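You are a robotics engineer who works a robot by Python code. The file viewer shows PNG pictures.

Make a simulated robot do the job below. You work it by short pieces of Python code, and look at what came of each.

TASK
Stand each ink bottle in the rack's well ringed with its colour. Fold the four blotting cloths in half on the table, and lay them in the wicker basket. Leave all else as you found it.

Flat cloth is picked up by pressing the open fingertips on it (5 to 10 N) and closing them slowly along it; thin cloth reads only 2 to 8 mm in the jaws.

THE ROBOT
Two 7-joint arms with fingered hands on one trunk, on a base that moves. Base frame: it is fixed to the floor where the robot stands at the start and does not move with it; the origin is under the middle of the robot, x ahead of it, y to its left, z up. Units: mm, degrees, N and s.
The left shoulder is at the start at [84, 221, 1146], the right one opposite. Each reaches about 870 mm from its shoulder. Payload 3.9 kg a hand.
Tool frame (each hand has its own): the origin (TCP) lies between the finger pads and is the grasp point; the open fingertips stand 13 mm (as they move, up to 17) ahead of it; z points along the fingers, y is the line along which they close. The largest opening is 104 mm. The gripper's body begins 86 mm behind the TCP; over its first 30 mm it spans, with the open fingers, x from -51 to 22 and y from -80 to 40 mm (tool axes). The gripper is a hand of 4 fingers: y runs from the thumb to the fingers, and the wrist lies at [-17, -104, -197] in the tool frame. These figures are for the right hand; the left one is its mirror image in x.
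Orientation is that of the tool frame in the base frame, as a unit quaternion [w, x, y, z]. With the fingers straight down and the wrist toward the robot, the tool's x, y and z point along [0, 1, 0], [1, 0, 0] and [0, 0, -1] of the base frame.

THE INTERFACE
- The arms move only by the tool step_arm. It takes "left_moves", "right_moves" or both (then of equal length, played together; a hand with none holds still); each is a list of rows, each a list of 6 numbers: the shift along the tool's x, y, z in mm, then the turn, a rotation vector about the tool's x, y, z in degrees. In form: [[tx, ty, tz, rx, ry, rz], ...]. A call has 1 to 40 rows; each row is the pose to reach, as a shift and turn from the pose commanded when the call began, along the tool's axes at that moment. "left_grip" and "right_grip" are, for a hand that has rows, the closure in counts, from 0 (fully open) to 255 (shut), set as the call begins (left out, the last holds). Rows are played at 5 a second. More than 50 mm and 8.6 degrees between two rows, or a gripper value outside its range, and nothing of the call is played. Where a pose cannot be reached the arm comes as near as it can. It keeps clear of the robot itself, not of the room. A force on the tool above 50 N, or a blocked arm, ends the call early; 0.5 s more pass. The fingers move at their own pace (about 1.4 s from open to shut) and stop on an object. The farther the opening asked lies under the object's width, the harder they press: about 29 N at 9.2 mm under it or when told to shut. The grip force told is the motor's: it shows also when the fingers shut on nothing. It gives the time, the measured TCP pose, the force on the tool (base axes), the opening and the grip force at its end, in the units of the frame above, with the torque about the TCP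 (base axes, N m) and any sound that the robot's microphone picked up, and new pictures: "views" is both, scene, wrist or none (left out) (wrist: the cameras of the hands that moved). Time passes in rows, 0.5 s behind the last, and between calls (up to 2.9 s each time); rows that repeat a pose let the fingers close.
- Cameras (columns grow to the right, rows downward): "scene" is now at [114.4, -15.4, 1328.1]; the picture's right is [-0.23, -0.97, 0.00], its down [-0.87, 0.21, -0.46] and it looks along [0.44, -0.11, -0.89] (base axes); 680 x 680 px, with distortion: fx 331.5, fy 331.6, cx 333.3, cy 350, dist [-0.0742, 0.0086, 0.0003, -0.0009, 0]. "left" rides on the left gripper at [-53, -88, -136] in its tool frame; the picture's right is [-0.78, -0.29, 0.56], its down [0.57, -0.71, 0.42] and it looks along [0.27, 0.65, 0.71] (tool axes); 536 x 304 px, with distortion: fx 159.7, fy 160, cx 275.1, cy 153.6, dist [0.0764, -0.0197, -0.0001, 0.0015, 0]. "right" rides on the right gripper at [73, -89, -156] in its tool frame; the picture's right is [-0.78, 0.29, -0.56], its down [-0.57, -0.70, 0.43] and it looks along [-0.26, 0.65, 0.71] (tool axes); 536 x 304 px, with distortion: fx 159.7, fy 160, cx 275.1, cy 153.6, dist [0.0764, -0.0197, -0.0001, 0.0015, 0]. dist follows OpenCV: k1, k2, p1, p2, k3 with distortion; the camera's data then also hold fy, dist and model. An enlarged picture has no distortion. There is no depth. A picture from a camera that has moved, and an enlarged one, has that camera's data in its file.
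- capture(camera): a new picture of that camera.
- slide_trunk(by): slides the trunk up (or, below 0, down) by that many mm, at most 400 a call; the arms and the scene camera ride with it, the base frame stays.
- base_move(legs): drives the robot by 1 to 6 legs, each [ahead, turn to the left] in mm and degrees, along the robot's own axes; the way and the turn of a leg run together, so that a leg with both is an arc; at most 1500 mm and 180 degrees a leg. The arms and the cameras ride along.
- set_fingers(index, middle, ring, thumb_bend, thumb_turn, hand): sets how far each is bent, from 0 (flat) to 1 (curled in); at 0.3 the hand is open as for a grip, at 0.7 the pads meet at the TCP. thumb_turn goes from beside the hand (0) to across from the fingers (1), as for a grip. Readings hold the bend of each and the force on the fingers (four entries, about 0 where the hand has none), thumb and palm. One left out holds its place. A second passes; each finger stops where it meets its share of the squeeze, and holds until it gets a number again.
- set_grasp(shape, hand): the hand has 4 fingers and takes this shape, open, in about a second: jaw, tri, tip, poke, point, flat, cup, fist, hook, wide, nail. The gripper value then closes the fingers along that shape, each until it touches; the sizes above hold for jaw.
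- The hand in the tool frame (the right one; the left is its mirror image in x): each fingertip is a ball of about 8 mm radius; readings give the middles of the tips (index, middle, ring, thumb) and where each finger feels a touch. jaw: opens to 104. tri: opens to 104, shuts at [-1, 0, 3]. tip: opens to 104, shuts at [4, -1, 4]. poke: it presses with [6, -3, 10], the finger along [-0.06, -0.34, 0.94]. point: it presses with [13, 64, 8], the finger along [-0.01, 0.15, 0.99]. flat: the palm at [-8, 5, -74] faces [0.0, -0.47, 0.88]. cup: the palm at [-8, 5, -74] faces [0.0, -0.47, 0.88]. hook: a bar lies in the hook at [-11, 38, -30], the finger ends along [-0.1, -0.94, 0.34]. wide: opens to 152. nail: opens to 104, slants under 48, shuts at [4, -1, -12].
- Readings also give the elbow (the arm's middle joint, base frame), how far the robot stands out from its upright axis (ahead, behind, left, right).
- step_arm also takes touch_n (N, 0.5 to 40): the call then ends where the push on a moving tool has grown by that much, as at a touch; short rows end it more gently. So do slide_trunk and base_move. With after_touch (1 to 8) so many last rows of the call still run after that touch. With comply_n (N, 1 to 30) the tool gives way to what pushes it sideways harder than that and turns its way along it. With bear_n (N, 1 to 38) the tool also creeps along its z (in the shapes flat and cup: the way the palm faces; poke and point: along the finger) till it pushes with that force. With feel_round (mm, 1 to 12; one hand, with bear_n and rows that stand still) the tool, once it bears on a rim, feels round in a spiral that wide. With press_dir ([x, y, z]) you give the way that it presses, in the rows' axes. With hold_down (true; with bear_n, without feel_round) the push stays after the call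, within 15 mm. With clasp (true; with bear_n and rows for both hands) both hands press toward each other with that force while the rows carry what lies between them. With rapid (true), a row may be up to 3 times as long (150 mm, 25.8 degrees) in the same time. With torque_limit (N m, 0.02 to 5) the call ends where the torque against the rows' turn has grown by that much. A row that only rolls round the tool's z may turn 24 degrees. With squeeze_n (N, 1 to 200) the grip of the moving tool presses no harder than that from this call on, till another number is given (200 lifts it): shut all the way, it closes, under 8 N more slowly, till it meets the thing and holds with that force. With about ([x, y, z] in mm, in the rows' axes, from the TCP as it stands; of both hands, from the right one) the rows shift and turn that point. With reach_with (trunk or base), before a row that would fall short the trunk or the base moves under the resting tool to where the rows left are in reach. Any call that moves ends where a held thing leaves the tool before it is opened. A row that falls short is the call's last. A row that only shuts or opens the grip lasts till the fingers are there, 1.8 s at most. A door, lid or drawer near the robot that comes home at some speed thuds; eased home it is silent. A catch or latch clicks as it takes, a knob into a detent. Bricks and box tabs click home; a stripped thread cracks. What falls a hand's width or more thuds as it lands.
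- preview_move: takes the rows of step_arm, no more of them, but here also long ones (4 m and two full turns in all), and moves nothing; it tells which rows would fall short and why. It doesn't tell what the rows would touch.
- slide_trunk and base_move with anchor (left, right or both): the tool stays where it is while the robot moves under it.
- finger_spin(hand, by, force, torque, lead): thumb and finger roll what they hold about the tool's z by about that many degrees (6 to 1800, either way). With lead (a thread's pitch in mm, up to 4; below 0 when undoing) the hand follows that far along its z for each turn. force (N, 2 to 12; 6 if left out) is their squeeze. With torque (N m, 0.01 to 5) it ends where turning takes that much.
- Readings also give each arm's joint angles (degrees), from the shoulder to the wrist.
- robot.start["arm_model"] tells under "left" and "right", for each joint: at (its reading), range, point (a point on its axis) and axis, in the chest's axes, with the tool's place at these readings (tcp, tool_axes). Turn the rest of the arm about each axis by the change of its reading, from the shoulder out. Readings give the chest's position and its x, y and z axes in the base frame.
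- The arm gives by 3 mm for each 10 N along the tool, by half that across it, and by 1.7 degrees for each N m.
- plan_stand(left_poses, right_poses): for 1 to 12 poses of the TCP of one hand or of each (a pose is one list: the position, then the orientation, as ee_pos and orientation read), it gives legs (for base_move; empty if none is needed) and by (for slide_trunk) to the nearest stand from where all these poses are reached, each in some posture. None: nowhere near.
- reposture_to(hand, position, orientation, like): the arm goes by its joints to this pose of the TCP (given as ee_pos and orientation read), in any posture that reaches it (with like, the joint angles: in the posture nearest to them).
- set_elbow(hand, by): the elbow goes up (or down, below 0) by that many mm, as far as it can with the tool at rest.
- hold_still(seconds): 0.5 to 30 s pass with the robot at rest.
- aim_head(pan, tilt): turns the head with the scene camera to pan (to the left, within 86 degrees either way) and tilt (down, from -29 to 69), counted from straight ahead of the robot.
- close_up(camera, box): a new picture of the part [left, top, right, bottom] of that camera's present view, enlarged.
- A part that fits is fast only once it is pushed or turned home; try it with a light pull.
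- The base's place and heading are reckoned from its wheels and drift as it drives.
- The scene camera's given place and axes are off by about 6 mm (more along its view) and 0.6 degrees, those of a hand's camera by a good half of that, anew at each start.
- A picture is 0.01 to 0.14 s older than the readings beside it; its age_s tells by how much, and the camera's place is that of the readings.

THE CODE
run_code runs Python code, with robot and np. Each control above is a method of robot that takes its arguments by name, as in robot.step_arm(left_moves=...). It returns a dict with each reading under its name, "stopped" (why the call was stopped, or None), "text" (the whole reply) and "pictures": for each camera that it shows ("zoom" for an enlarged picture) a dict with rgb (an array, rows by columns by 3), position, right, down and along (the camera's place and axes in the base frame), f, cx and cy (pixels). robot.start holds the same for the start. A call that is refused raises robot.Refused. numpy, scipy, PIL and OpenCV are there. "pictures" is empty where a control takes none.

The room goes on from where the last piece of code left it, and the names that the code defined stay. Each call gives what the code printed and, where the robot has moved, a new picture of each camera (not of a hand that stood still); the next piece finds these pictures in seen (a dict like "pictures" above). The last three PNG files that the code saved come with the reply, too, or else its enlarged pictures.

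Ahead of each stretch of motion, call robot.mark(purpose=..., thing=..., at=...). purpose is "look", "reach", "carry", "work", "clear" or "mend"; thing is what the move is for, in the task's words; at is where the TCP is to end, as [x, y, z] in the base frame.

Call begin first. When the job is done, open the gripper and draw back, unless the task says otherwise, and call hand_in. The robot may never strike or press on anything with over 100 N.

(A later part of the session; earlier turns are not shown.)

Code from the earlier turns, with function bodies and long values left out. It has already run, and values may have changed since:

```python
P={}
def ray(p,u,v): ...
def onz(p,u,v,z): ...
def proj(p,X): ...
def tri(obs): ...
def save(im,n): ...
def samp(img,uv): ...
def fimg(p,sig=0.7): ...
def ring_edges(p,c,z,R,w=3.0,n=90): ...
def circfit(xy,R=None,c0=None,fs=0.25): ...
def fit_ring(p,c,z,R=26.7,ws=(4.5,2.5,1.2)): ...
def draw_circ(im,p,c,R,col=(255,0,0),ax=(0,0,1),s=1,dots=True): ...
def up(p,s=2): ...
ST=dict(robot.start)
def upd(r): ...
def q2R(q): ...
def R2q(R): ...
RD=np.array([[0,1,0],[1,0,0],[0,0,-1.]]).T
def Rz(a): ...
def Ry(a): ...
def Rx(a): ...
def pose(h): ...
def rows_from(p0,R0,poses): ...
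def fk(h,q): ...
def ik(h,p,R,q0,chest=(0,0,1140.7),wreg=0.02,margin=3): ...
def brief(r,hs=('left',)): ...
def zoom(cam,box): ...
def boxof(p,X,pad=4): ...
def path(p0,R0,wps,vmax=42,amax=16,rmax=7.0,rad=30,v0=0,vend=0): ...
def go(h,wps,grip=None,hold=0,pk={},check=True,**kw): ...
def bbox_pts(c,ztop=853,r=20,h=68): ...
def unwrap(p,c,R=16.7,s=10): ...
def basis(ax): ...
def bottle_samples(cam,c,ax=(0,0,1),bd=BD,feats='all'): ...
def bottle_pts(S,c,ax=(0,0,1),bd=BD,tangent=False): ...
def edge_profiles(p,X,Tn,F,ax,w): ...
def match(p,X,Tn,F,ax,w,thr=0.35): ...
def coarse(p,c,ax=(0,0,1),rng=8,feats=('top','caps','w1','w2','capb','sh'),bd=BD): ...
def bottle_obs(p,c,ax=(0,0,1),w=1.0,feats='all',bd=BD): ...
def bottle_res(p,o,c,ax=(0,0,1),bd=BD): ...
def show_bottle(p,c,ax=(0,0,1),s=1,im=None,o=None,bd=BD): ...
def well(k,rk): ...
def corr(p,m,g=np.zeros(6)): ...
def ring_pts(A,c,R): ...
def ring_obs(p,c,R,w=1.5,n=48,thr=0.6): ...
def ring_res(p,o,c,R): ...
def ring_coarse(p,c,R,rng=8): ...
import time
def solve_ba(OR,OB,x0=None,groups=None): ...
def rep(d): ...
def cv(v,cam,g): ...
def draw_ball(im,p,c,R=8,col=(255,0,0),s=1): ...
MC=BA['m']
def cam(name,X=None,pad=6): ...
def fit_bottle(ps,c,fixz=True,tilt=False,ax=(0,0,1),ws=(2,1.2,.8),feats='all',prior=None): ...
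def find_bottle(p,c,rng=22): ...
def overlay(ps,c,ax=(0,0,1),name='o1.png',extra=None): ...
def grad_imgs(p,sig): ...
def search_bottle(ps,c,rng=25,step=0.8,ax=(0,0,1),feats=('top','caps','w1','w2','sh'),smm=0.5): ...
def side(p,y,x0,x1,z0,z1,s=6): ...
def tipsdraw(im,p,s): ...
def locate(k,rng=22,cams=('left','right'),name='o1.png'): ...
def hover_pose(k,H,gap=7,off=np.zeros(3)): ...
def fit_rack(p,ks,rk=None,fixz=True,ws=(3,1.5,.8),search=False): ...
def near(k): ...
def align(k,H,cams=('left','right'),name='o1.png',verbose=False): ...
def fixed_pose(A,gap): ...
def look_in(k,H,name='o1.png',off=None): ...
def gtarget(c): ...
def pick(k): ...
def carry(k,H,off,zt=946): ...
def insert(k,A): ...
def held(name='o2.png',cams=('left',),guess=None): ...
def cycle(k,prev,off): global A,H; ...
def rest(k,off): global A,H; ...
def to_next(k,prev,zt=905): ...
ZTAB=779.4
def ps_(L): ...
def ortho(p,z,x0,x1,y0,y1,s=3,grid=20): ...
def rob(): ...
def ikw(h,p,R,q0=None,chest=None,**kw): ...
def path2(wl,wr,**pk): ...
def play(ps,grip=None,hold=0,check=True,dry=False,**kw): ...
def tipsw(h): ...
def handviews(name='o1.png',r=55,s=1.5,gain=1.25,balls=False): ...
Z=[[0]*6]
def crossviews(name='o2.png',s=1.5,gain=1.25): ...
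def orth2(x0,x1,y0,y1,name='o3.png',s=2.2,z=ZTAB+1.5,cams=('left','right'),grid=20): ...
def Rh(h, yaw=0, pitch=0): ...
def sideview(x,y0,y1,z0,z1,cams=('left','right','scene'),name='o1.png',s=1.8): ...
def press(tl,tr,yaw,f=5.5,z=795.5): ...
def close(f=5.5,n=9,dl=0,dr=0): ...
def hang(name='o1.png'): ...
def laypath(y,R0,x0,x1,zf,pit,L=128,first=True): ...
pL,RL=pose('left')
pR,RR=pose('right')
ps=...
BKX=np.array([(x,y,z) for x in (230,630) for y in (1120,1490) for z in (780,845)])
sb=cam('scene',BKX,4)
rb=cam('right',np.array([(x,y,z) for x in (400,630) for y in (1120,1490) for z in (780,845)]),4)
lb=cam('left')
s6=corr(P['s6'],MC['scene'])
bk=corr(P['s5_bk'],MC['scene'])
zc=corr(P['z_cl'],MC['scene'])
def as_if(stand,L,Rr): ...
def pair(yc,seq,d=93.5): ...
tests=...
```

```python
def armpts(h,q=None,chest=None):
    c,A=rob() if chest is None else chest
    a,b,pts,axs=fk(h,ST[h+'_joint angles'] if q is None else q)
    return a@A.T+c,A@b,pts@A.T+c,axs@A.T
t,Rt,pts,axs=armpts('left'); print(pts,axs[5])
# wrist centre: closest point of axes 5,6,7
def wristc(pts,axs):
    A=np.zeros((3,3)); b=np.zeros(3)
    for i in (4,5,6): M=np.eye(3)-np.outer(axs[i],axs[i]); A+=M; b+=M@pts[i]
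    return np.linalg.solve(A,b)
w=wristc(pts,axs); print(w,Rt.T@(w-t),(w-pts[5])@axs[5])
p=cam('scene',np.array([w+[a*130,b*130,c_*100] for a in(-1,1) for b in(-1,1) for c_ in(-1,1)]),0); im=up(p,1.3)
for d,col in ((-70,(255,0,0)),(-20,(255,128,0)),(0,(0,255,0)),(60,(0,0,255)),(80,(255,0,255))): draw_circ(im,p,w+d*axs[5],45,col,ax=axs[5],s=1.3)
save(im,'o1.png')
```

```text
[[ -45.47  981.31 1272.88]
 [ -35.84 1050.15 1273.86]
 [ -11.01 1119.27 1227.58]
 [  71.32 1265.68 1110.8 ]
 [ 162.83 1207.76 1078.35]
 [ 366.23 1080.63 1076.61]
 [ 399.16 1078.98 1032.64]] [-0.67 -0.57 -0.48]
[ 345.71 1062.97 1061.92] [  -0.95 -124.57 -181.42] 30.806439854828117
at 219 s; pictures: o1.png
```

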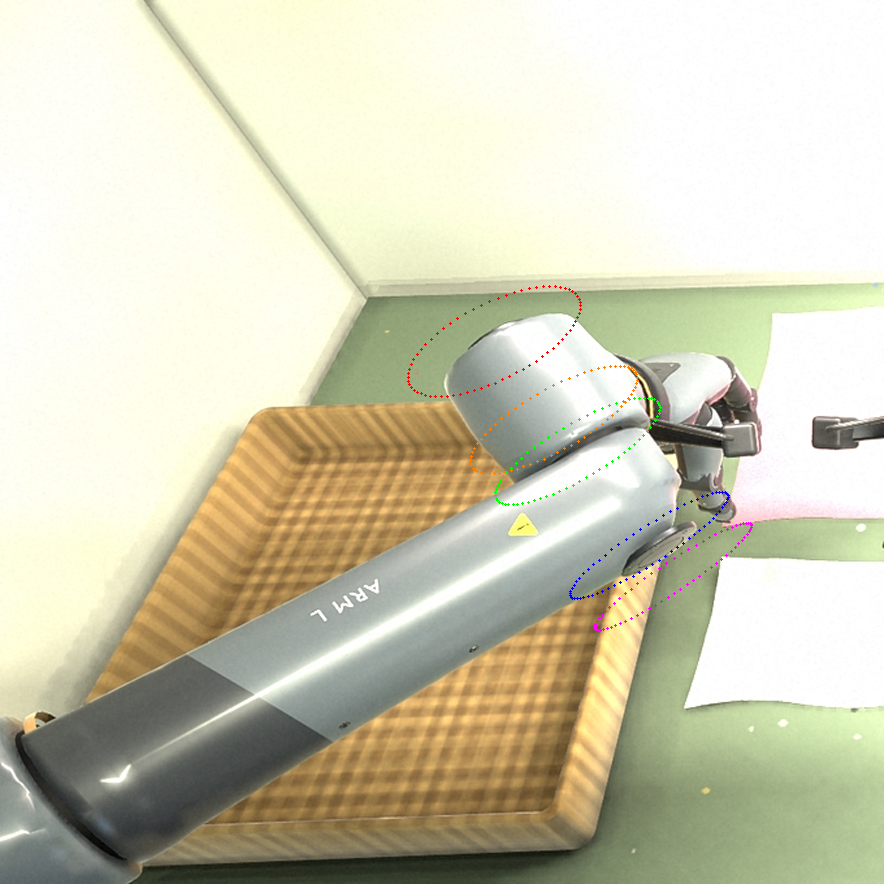

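```python
def pairo(yc,seq,d=93.5,yaw=0,roll=0):
    return [((x,yc+d,z),Rx(roll)@Ry(p)@Rz(yaw)@RD) for x,z,p in seq],[((x,yc-d,z),Rx(roll)@Ry(p)@Rz(yaw)@RD) for x,z,p in seq]
print((Rx(10)@RD)@np.array([17,-104,-197]))
tests={'pink':pair(965,[(624,850,0),(624,792,0),(655,938,0),(590,850,-10),(520,803,-20)]),
 'blue':pair(666,[(622,850,0),(622,792,0),(655,938,0),(590,850,-10),(520,803,-20)]),
 'grey':pair(670,[(450,850,0),(450,792,0),(470,950,0)]),
 'cream':pair(965,[(450,850,0),(450,792,0),(450,985,0)]),
 'bk_far':pairo(1296,[(500,985,0),(570,945,0),(500,860,-10),(437,808,-20)],roll=8),
 'bk_near':pairo(1296,[(400,985,0),(262,945,0),(330,860,10),(392,808,20)],roll=8)}
t0=time.time()
for st in [(10,820,-2.6,1272),(10,820,-2.6,1220),(10,820,12,1220),(10,820,18,1220),(10,870,5,1220),(10,870,10,1220),(10,900,5,1220),(10,900,10,1220),(30,900,5,1220),(0,920,3,1220),(20,930,3,1220),(20,930,3,1272)]:
    res={k:as_if(st,L,Rr) for k,(L,Rr) in tests.items()}
    print(st,{k:v.replace(' hand would fall short:','').split('degrees')[0][:110] for k,v in res.items() if v!='ok'})
print(time.time()-t0)
```

```text
[-104.    -17.47  196.96]
(10, 820, -2.6, 1272) {'bk_far': "right row 1, 2, 3, 4 (row 1: the arm would meet the robot's body; short by 102.0 mm and 2.0 ", 'bk_near': "right row 1, 2, 3, 4 (row 1: the arm would meet the robot's body; short by 96.0 mm and 2.0 "}
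(10, 820, -2.6, 1220) {'bk_far': "right row 1, 2, 3, 4 (row 1: the arm would meet the robot's body; short by 94.0 mm and 2.0 ", 'bk_near': "right row 1, 2, 3, 4 (row 1: the arm would meet the robot's body; short by 89.0 mm and 2.0 "}
(10, 820, 12, 1220) {'bk_far': "right row 3, 4 (row 3: the arm would meet the robot's body; short by 25.0 mm and 2.0 ", 'bk_near': "right row 2, 3 (row 2: the arm would meet the robot's body; short by 54.0 mm and 0.0 "}
(10, 820, 18, 1220) {'bk_far': "right row 4 (row 4: the arm would meet the robot's body; short by 13.0 mm and 2.0 "}
(10, 870, 5, 1220) {'bk_far': "right row 4 (row 4: the arm would meet the robot's body; short by 61.0 mm and 7.0 ", 'bk_near': "right row 2 (row 2: the arm would meet the robot's body; short by 30.0 mm and 0.0 "}
(10, 870, 10, 1220) {}
(10, 900, 5, 1220) {'bk_near': 'left row 2 (row 2: joint 1, 4 at its end (1 is at the shoulder); short by 25.0 mm and 0.0 '}
(10, 900, 10, 1220) {'blue': "left row 2 (row 2: the arm would meet the robot's body; short by 10.0 mm and 0.0 "}
(30, 900, 5, 1220) {'bk_near': 'left row 2 (row 2: joint 2 at its end (1 is at the shoulder); short by 35.0 mm and 0.0 '}
(0, 920, 3, 1220) {'bk_near': 'left row 2 (row 2: joint 2 at its end (1 is at the shoulder); short by 19.0 mm and 0.0 '}
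(20, 930, 3, 1220) {'bk_near': 'left row 2 (row 2: joint 2 at its end (1 is at the shoulder); short by 46.0 mm and 0.0 '}
(20, 930, 3, 1272) {'blue': "left row 2 (row 2: the arm would meet the robot's body; short by 24.0 mm and 0.0 ", 'bk_near': "right row 2, 3 (row 2: the arm would meet the robot's body; short by 43.0 mm and 0.0 "}
41.9830846786499
at 219 s; pictures: scene
```

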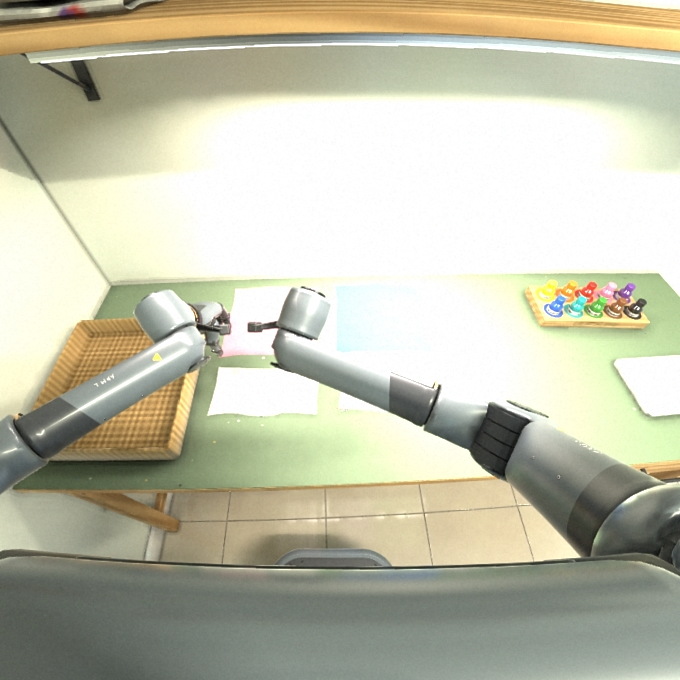

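```python
robot.mark(purpose='reach', thing='pink blotting cloth', at=[624,1058,792])
r=brief(upd(robot.base_move(legs=[[72,35],[72,-22.5]])),('left','right')); print(r['robot x, y, heading'],r['chest position'])
ps=path2([((624,1058,885),Rh('left',-1.2))],[((621,871,885),Rh('right',-1.2))])
r=brief(play(ps),('left','right'))
r=brief(upd(robot.slide_trunk(by=-50)),('left','right')); print(r['chest position'],r['left_elbow'],r['right_elbow'])
orth2(470,780,815,1125,'o1.png')
save(ortho(cam('scene',np.array([(300,520,780),(780,520,780),(300,1130,780),(780,1130,780)]),0),ZTAB+2,300,780,520,1130,2,20),'o2.png')
```

```text
t=223.1 stopped=None
 left: pos [546.5, 1222.5, 880.3] q [0.008, 0.635, 0.773, -0.009] F [0.1, -0.2, -0.1] M [0.01, 0.0, 0.01] w 40.6 gf 0.0
   tips [[-8.9, 28.7, 3.8], [10.8, 29.5, 3.9], [30.7, -6.6, -53.7], [0.1, -29.6, 3.5]] ff [0.0, 0.1, 0.0, 0.1, 0.0, 0.0] j [18.5, 55.1, -41.6, 106.6, 24.3, -56.8, 54.8]
 right: pos [584.3, 1040.2, 879.1] q [-0.018, 0.637, 0.77, 0.0] F [0.1, -0.4, 0.2] M [0.04, 0.03, 0.03] w 42.8 gf 0.0
   tips [[9.1, 29.7, 4.3], [-10.8, 29.6, 4.0], [-30.4, -7.4, -54.7], [-0.2, -29.7, 2.8]] ff [0.1, 0.0, 0.0, 0.0, 0.0, 0.0] j [40.0, 12.2, -59.2, 82.4, 7.9, -74.6, 68.5]
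[15.2, 877.3, 9.7] [16.2, 875.3, 1272.7]
t=225.6 stopped=None
 left: pos [622.9, 1058.9, 884.9] q [0.005, 0.713, 0.701, -0.009] F [-0.1, 0.0, -0.1] M [-0.01, -0.02, -0.01] w 40.6 gf 0.1
   tips [[-8.9, 28.7, 3.8], [10.8, 29.5, 3.9], [30.7, -6.6, -53.7], [0.1, -29.6, 3.5]] ff [0.1, 0.0, 0.0, 0.0, 0.0, 0.0] j [36.2, 33.7, -52.6, 92.1, 22.6, -61.4, 49.8]
 right: pos [620.6, 871.8, 886.7] q [-0.014, 0.716, 0.698, 0.004] F [0.0, -0.4, 0.1] M [0.05, 0.01, 0.02] w 42.8 gf 0.1
   tips [[9.1, 29.7, 4.3], [-10.8, 29.6, 4.0], [-30.4, -7.4, -54.7], [-0.2, -29.7, 2.8]] ff [0.0, 0.0, 0.0, 0.1, 0.0, 0.1] j [28.3, 30.9, -48.4, 98.6, 8.8, -76.6, 68.4]
  left joints allow a turn about the tool's z of: [100.0, -30.0]
  right joints allow a turn about the tool's z of: [40.0, -160.0]
t=226.8 stopped=None
 left: pos [622.2, 1059.4, 835.7] q [0.005, 0.713, 0.701, -0.009] F [0.0, -0.2, -0.1] M [0.01, -0.01, 0.01] w 40.6 gf 0.1
   tips [[-8.9, 28.7, 3.8], [10.8, 29.5, 3.9], [30.7, -6.6, -53.7], [0.1, -29.6, 3.5]] ff [0.1, 0.1, 0.0, 0.1, 0.0, 0.0] j [36.7, 34.4, -53.5, 92.3, 22.9, -61.1, 50.6]
 right: pos [620.2, 872.0, 836.6] q [-0.014, 0.716, 0.698, 0.005] F [-0.2, -0.4, 0.1] M [0.05, 0.0, 0.04] w 42.8 gf 0.1
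   tips [[9.1, 29.7, 4.3], [-10.8, 29.6, 4.0], [-30.4, -7.4, -54.7], [-0.2, -29.7, 2.8]] ff [0.0, 0.2, 0.0, 0.0, 0.0, 0.0] j [28.5, 31.1, -48.7, 98.5, 8.9, -76.5, 68.7]
[14.8, 875.6, 1222.7] [218.7, 1261.2, 1039.1] [302.0, 580.1, 1008.1]
at 227 s; pictures: scene, right, left, o1.png, o2.png
```

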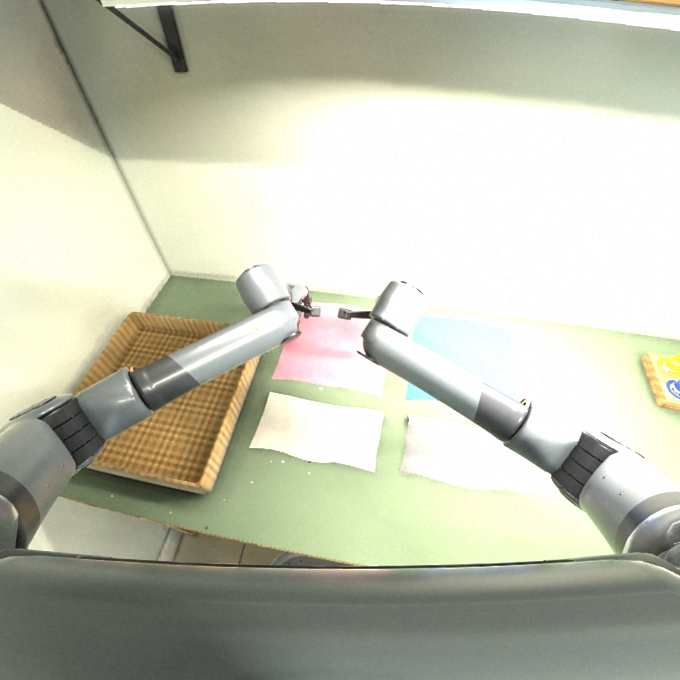

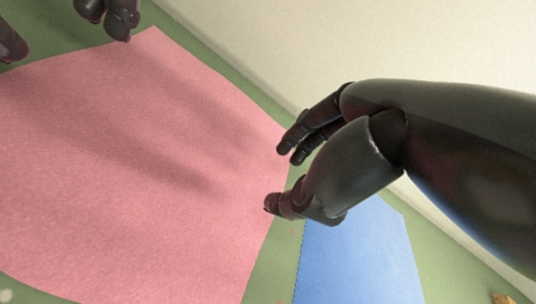

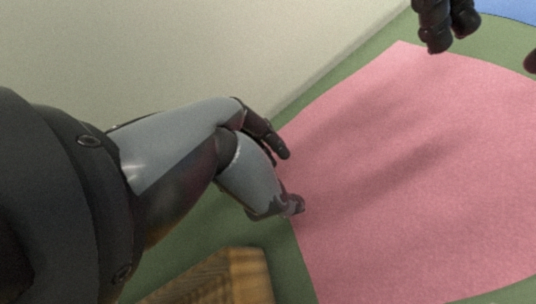

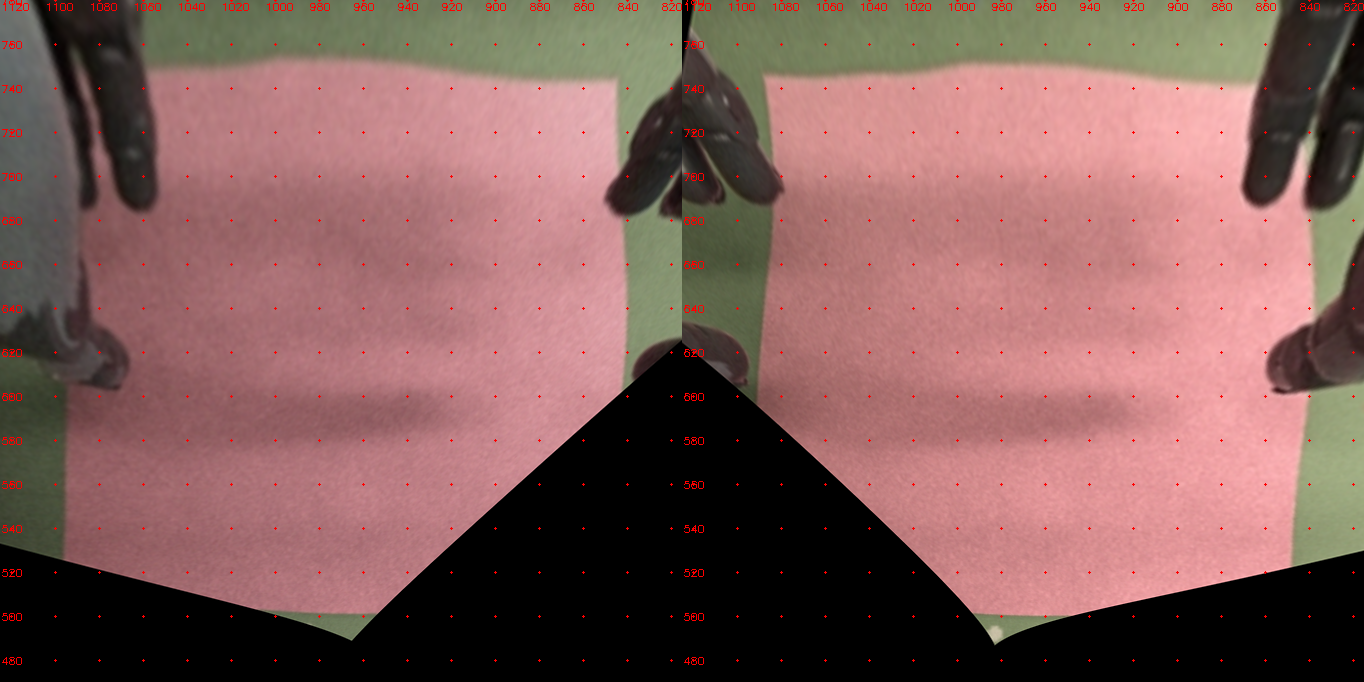

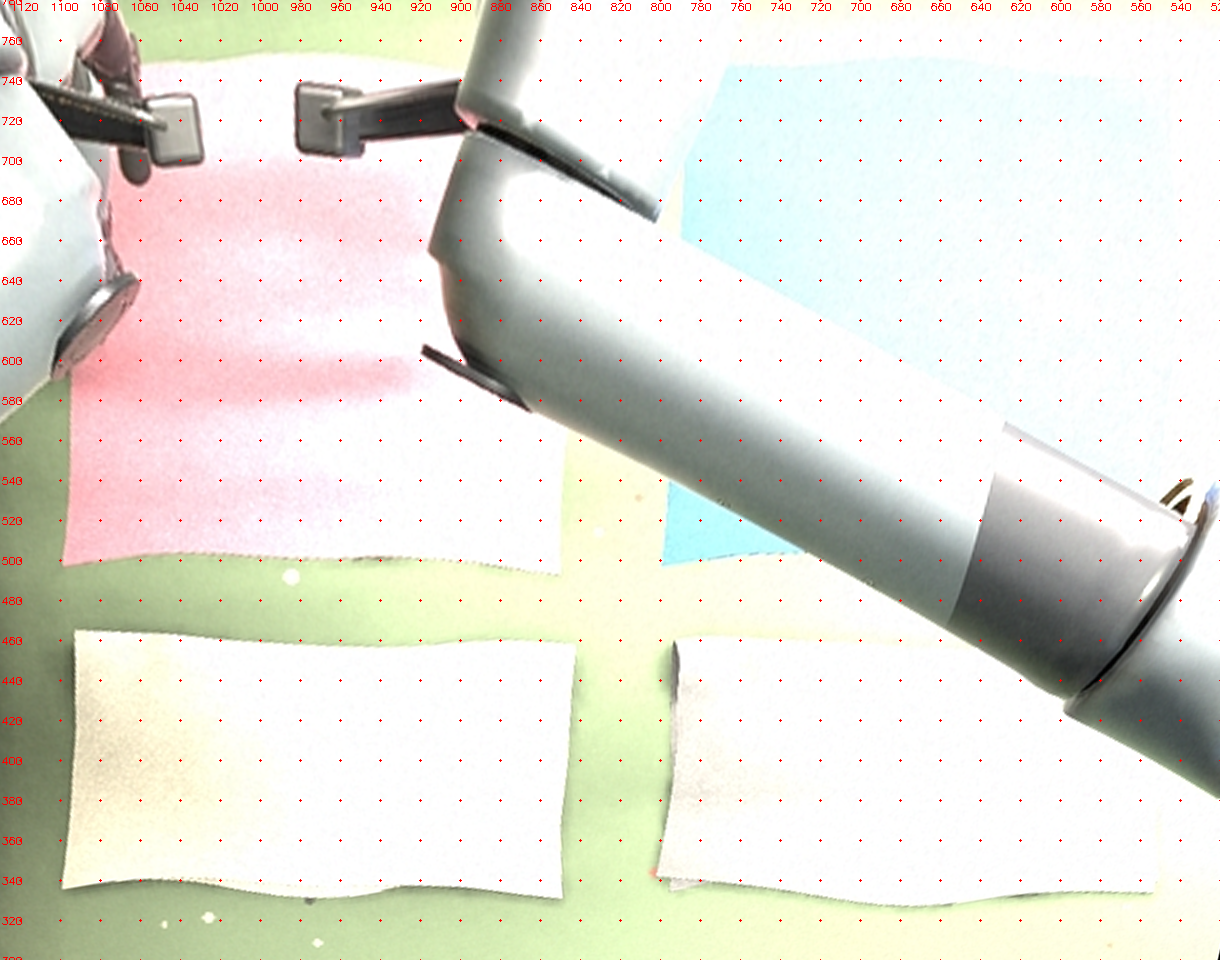

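```python
def Rh(h,yaw=0,pitch=0): return Rz(yaw)@Ry(pitch+(0.3 if h=='left' else 0.4))@Rx(-1.2 if h=='left' else 1.5)@RD
robot.mark(purpose='work', thing='pink blotting cloth', at=[626,1061,792])
r=press((626,1061),(622,873),-1.2)
def level(h):
    F=np.array(ST[h+'_ft_force']); M=np.array(ST[h+'_moment']); x=-(M[1]+12*F[0]/1000)/max(F[2],1)*1000
    return round(float(x),1)
print('force line ahead of TCP',level('left'),level('right'))
```

```text
t=229.5 stopped=None
 left: pos [626.5, 1060.7, 791.0] q [0.005, 0.717, 0.697, -0.008] F [-0.3, 0.6, 6.5] M [0.02, 0.13, 0.01] w 42.8 gf 0.0
   tips [[-8.9, 29.1, 3.3], [10.8, 29.5, 3.9], [30.7, -6.6, -53.7], [0.1, -29.6, 3.5]] ff [0.0, 0.0, 0.0, 0.0, 1.1, 0.1] j [35.6, 31.2, -55.3, 84.5, 20.5, -54.5, 49.9]
 right: pos [622.0, 873.3, 792.0] q [-0.009, 0.713, 0.701, 0.009] F [0.8, -0.8, 4.7] M [-0.01, -0.09, 0.03] w 43.3 gf 0.0
   tips [[9.1, 29.7, 4.3], [-10.8, 29.6, 4.0], [-30.4, -7.4, -54.7], [-0.2, -29.7, 2.8]] ff [0.0, 0.0, 0.1, 0.0, 0.0, 0.1] j [26.9, 29.1, -51.1, 91.8, 5.1, -69.5, 70.2]
  left_mean force: [-0.17, 0.14, 3.09]
  left_touch: [None, None, None, [-4.7, -35.3, 12.8]]
  right_mean force: [0.57, -0.45, 2.68]
  left joints allow a turn about the tool's z of: [90.0, -30.0]
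  right joints allow a turn about the tool's z of: [40.0, -140.0]
force line ahead of TCP -19.4 17.1
at 229 s; pictures: scene, right, left
```

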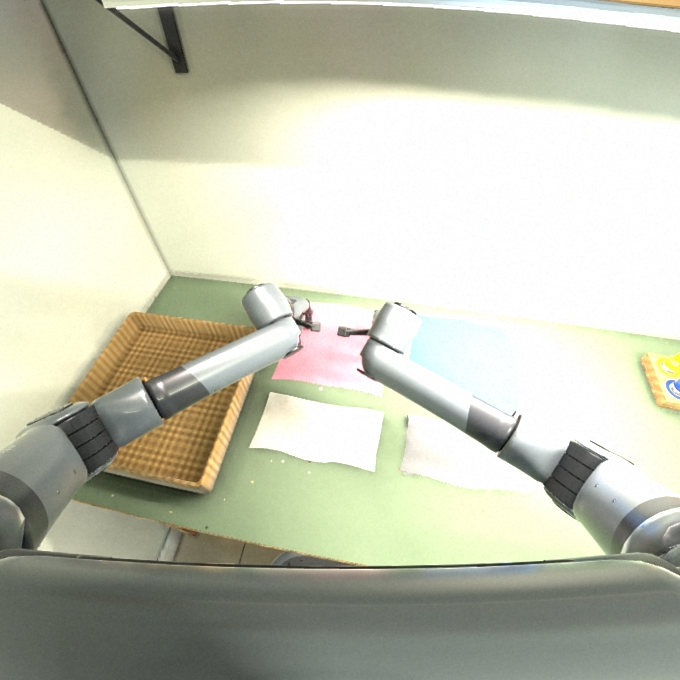

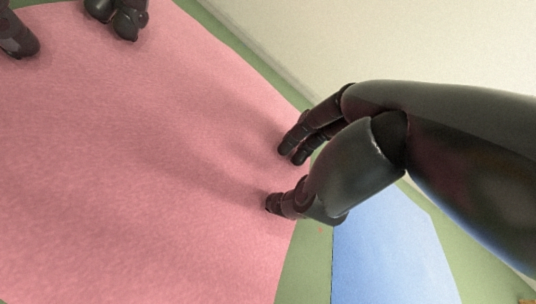

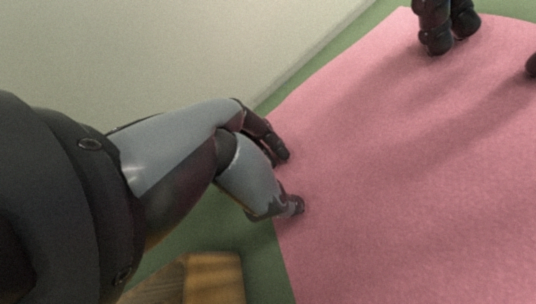

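```python
r=close(dl=0.3,dr=-0.4)
crossviews('o1.png'); orth2(470,780,815,1125,'o2.png')
```

```text
t=231.8 stopped=None
 left: pos [626.6, 1059.7, 789.8] q [0.005, 0.717, 0.697, -0.01] F [0.1, -0.8, 3.2] M [0.04, -0.03, 0.0] w 6.6 gf 20.0
   tips [[-6.9, 4.1, 0.5], [10.9, 1.7, 1.7], [30.2, -6.7, -55.8], [-1.7, -6.4, 0.0]] ff [0.1, 0.1, 0.0, 0.0, 0.0, 0.0] j [35.6, 31.1, -55.3, 84.4, 20.7, -54.6, 49.8]
 right: pos [621.9, 873.5, 792.5] q [-0.009, 0.713, 0.701, 0.011] F [1.4, 0.0, 4.9] M [-0.03, 0.06, 0.03] w 6.9 gf 6.9
   tips [[6.4, 0.5, 3.0], [-11.0, 3.1, 3.3], [-30.4, -7.4, -54.7], [0.8, -26.1, 2.5]] ff [0.1, 0.0, 0.0, 0.0, 0.1, 0.1] j [26.8, 29.1, -51.0, 92.0, 5.0, -69.6, 70.2]
  left_mean force: [0.55, -0.3, 5.15]
  right_mean force: [-0.83, -0.08, 5.81]
  left joints allow a turn about the tool's z of: [90.0, -30.0]
  right joints allow a turn about the tool's z of: [40.0, -140.0]
at 232 s; pictures: scene, right, left, o1.png, o2.png
```

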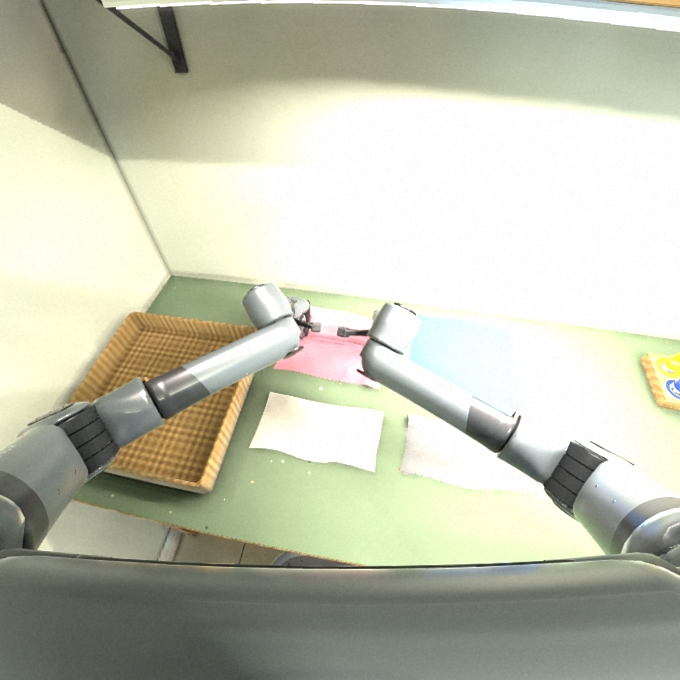

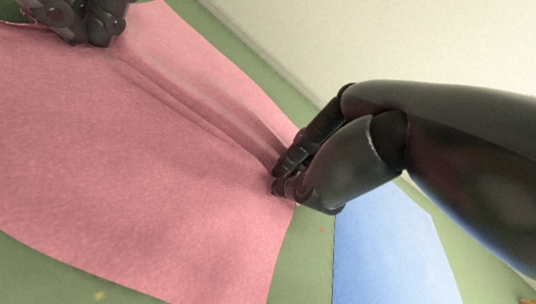

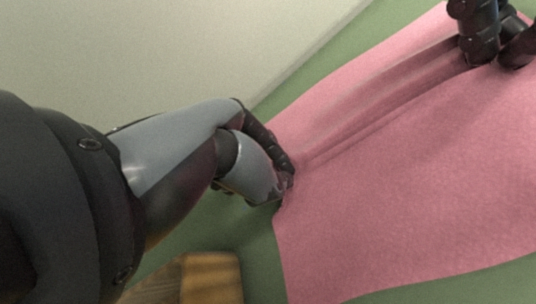

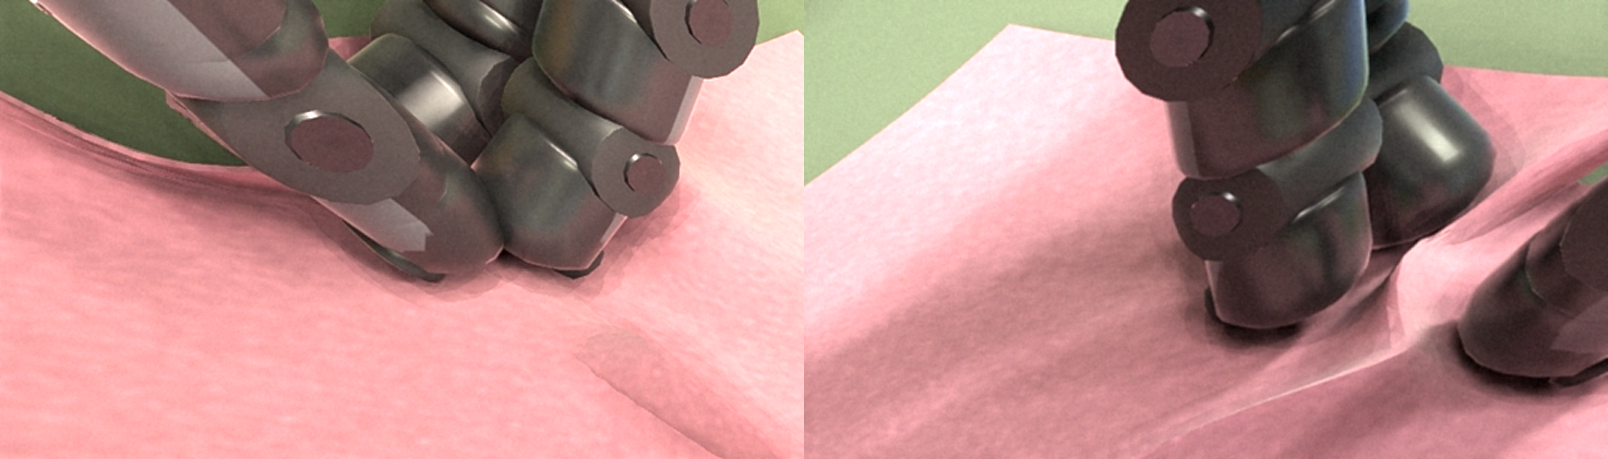

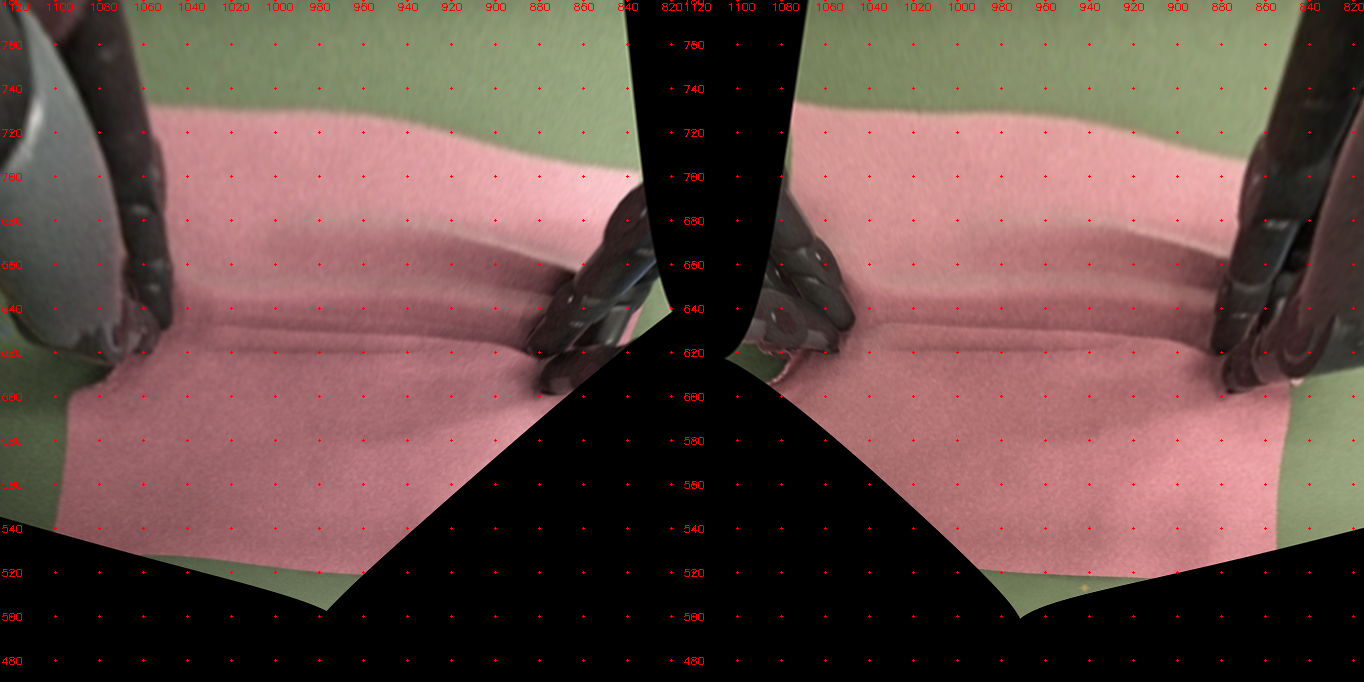

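```python
r=brief(upd(robot.step_arm(left_moves=Z*3,right_moves=Z*3,bear_n=4)),('left','right'))
crossviews('o1.png',gain=1.1); handviews('o2.png',r=40,gain=1.2)
orth2(560,690,815,1125,'o3.png',s=2.5)
```

```text
t=233.4 stopped=None
 left: pos [626.5, 1059.5, 790.2] q [0.005, 0.718, 0.696, -0.009] F [-0.2, -0.8, 3.8] M [-0.04, -0.06, -0.02] w 0.0 gf 20.0
   tips [[-6.4, 4.6, 3.3], [10.8, -4.6, 1.1], [30.1, -4.7, -64.1], [-0.3, -4.0, 0.9]] ff [0.0, 0.0, 0.1, 0.0, 0.0, 0.0] j [35.6, 31.1, -55.3, 84.4, 20.7, -54.5, 49.8]
 right: pos [621.8, 874.1, 792.0] q [-0.009, 0.713, 0.701, 0.011] F [0.2, 0.4, 4.3] M [0.03, 0.03, 0.05] w 0.0 gf 20.0
   tips [[7.0, -0.6, 3.6], [-11.2, -3.2, 1.7], [-30.7, -5.3, -63.9], [-1.3, -14.4, 2.4]] ff [0.0, 0.1, 0.0, 0.0, 0.1, 0.0] j [26.8, 29.0, -51.1, 91.9, 5.0, -69.5, 70.3]
  left_mean force: [-0.25, -0.82, 4.23]
  right_mean force: [0.44, 0.35, 4.2]
  left joints allow a turn about the tool's z of: [90.0, -30.0]
  right joints allow a turn about the tool's z of: [40.0, -140.0]
at 233 s; pictures: scene, o1.png, o2.png, o3.png
```

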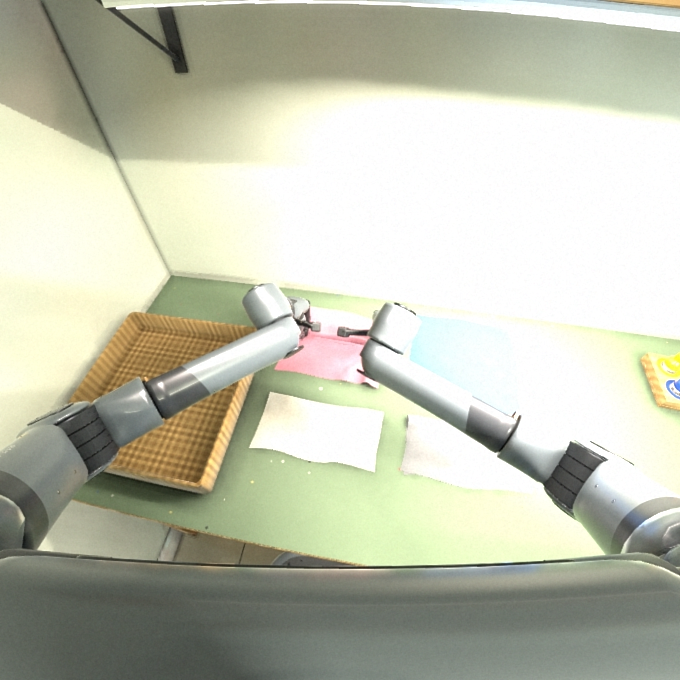

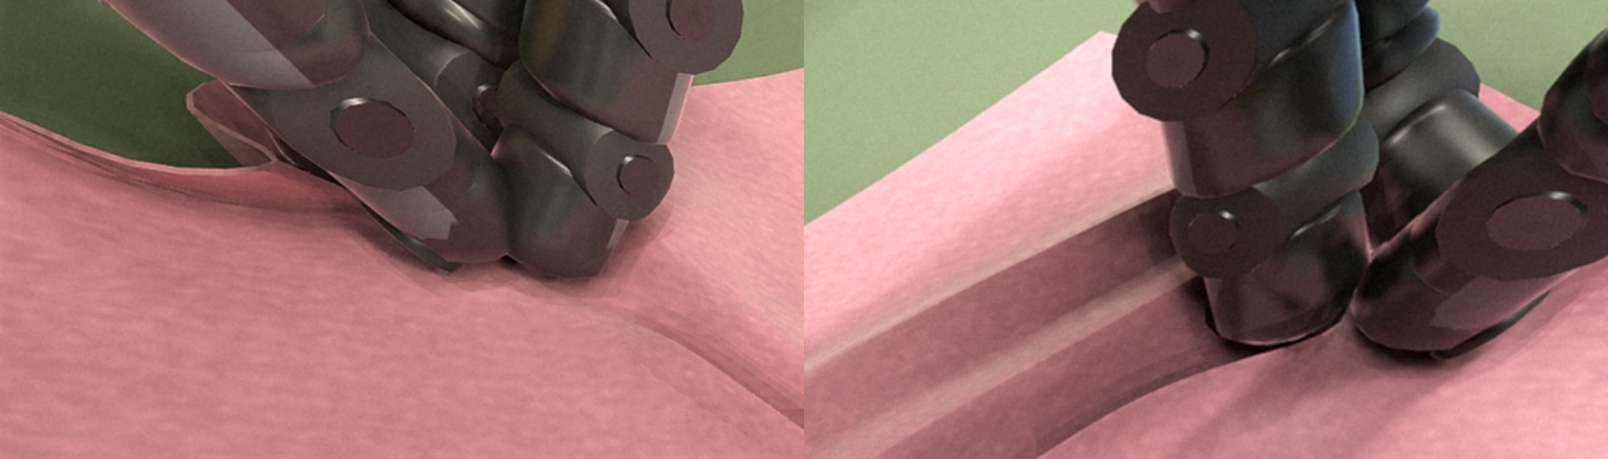

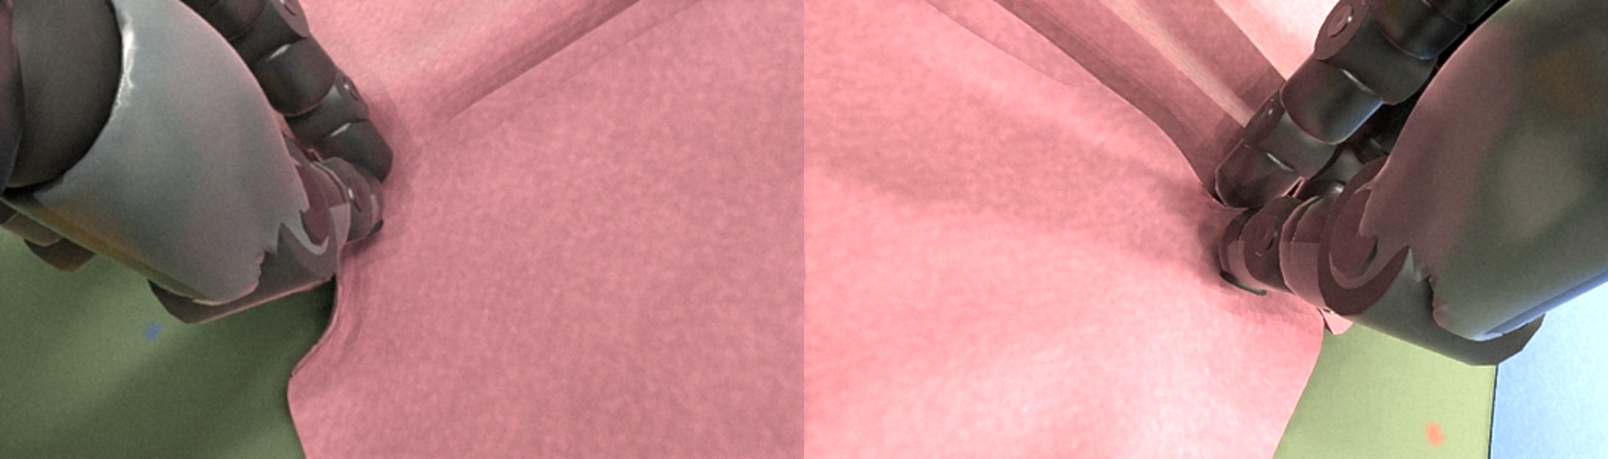

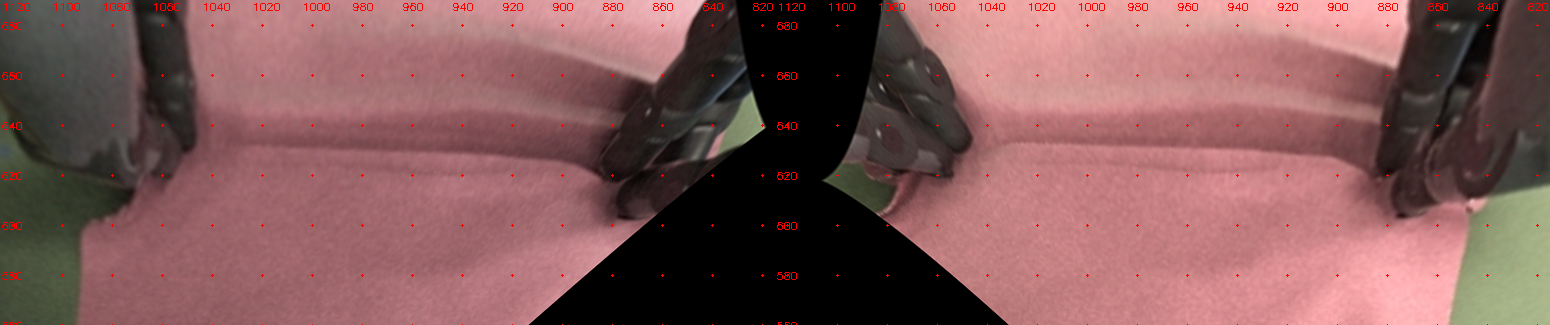

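```python
pL,RL=pose('left'); pR,RR=pose('right')
ps=path2([(pL+[3,-1,45],RL)],[(pR+[3,1,43],RR)],vmax=14,amax=7)
r=brief(play(ps),('left','right'))
crossviews('o1.png',gain=1.1); hang('o2.png')
```

```text
t=234.9 stopped=stopped in row 5 (left hand): the held thing left the tool; the commanded pose is now the measured one
 left: pos [629.6, 1059.2, 817.5] q [0.004, 0.717, 0.697, -0.01] F [-0.3, 0.3, 0.2] M [-0.05, -0.03, -0.02] w 0.0 gf 19.5
   tips [[-7.2, 6.1, 3.0], [10.7, -7.5, -2.0], [30.1, -4.7, -64.1], [-1.6, -1.5, -0.1]] ff [0.1, 0.0, 0.0, 0.0, 0.0, 0.0] j [36.7, 32.3, -53.6, 88.0, 22.7, -58.4, 48.9]
 right: pos [624.0, 873.8, 816.8] q [-0.01, 0.713, 0.701, 0.009] F [0.0, -0.5, 0.0] M [0.07, 0.01, 0.03] w 0.0 gf 20.0
   tips [[6.7, 0.3, 2.4], [-11.2, -3.2, 1.7], [-30.3, -4.8, -63.7], [-0.4, -13.0, 2.1]] ff [0.0, 0.0, 0.0, 0.0, 0.0, 0.0] j [27.5, 29.6, -49.3, 95.2, 6.5, -73.1, 68.6]
  left joints allow a turn about the tool's z of: [100.0, -30.0]
  right joints allow a turn about the tool's z of: [40.0, -150.0]
  stopped in row 5 (left hand): the held thing left the tool; the commanded pose is now the measured one
at 235 s; pictures: scene, right, left, o1.png, o2.png
```

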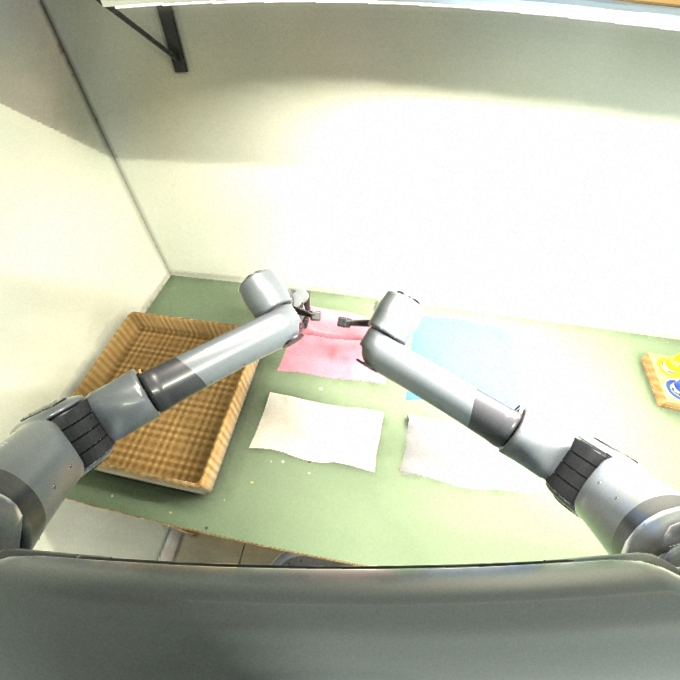

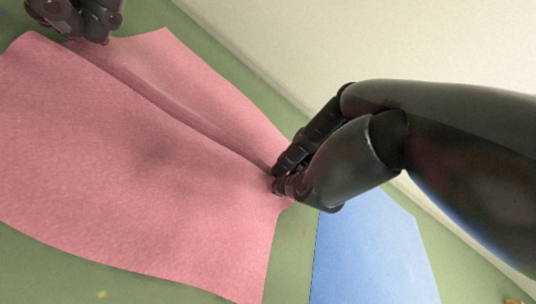

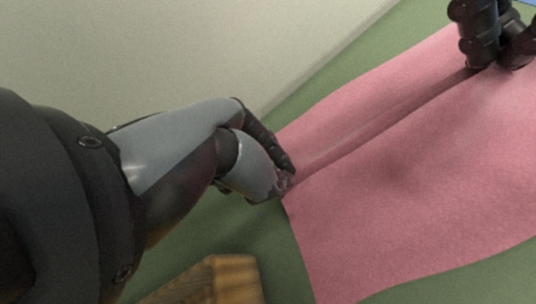

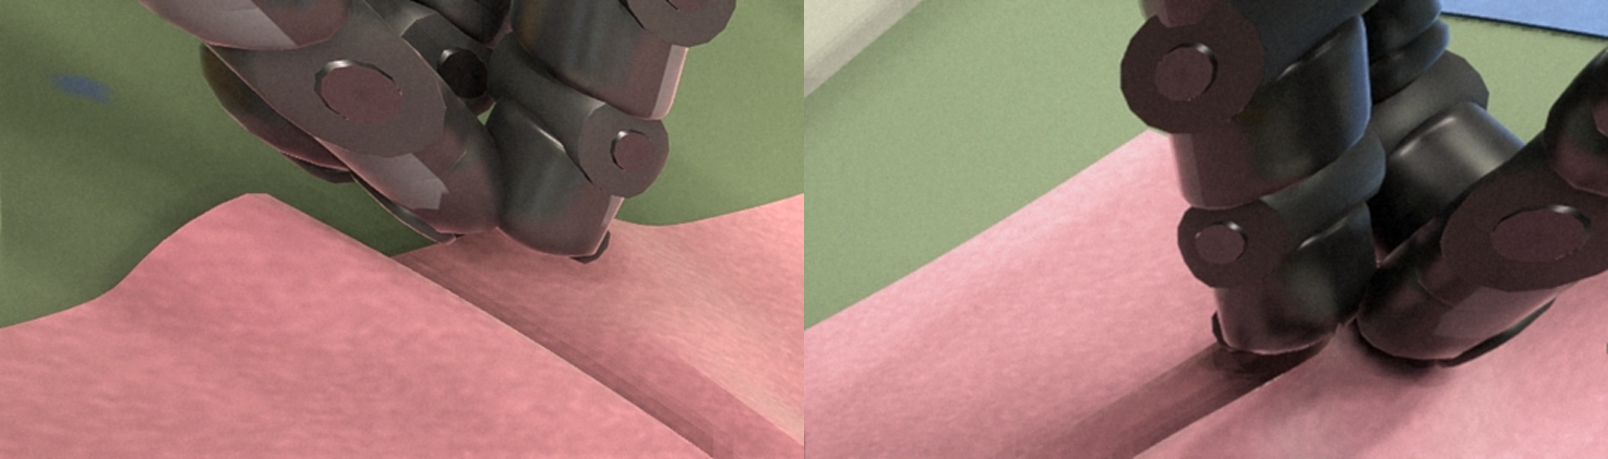

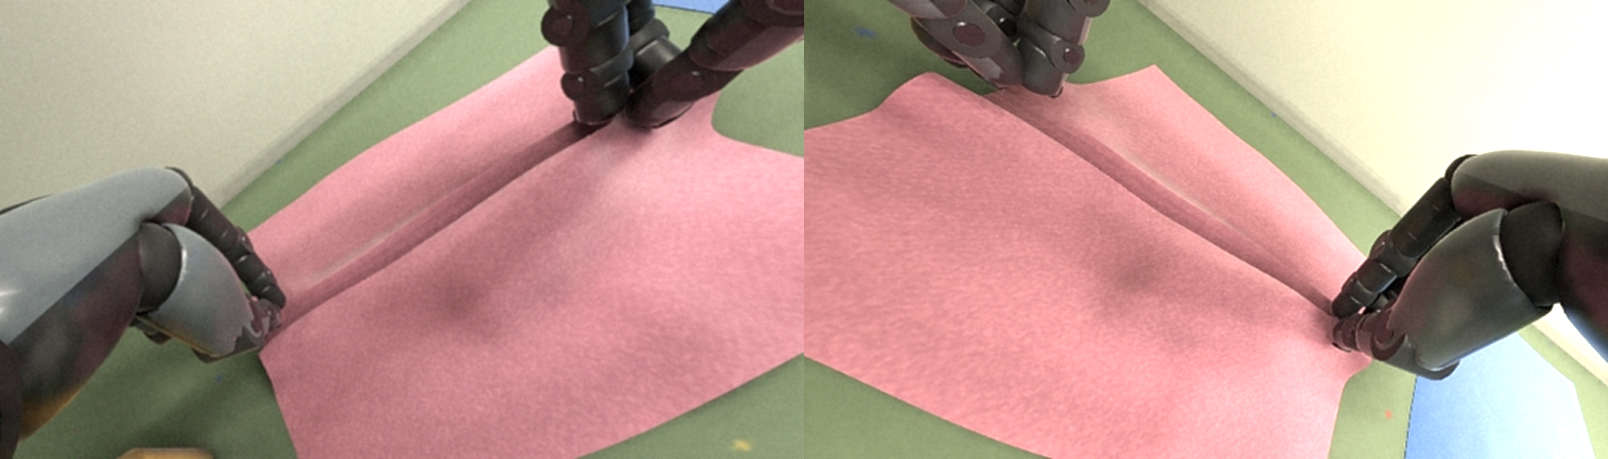

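```python
orth2(490,760,815,1125,'o1.png',s=2.4)
pa=cam('right',np.array([(x,y,z) for x in (560,700) for y in (1040,1110) for z in (780,810)]),2)
pb=cam('left',np.array([(x,y,z) for x in (560,700) for y in (1040,1110) for z in (780,810)]),2)
pc=cam('scene',np.array([(x,y,z) for x in (500,750) for y in (830,1110) for z in (780,810)]),2)
save(np.hstack([np.clip(up(p,1.5)*1.15,0,255).astype(np.uint8) for p in (pb,pa)]),'o2.png'); save(pc['rgb'],'o3.png')
```

```text
at 235 s; pictures: o1.png, o2.png, o3.png
```

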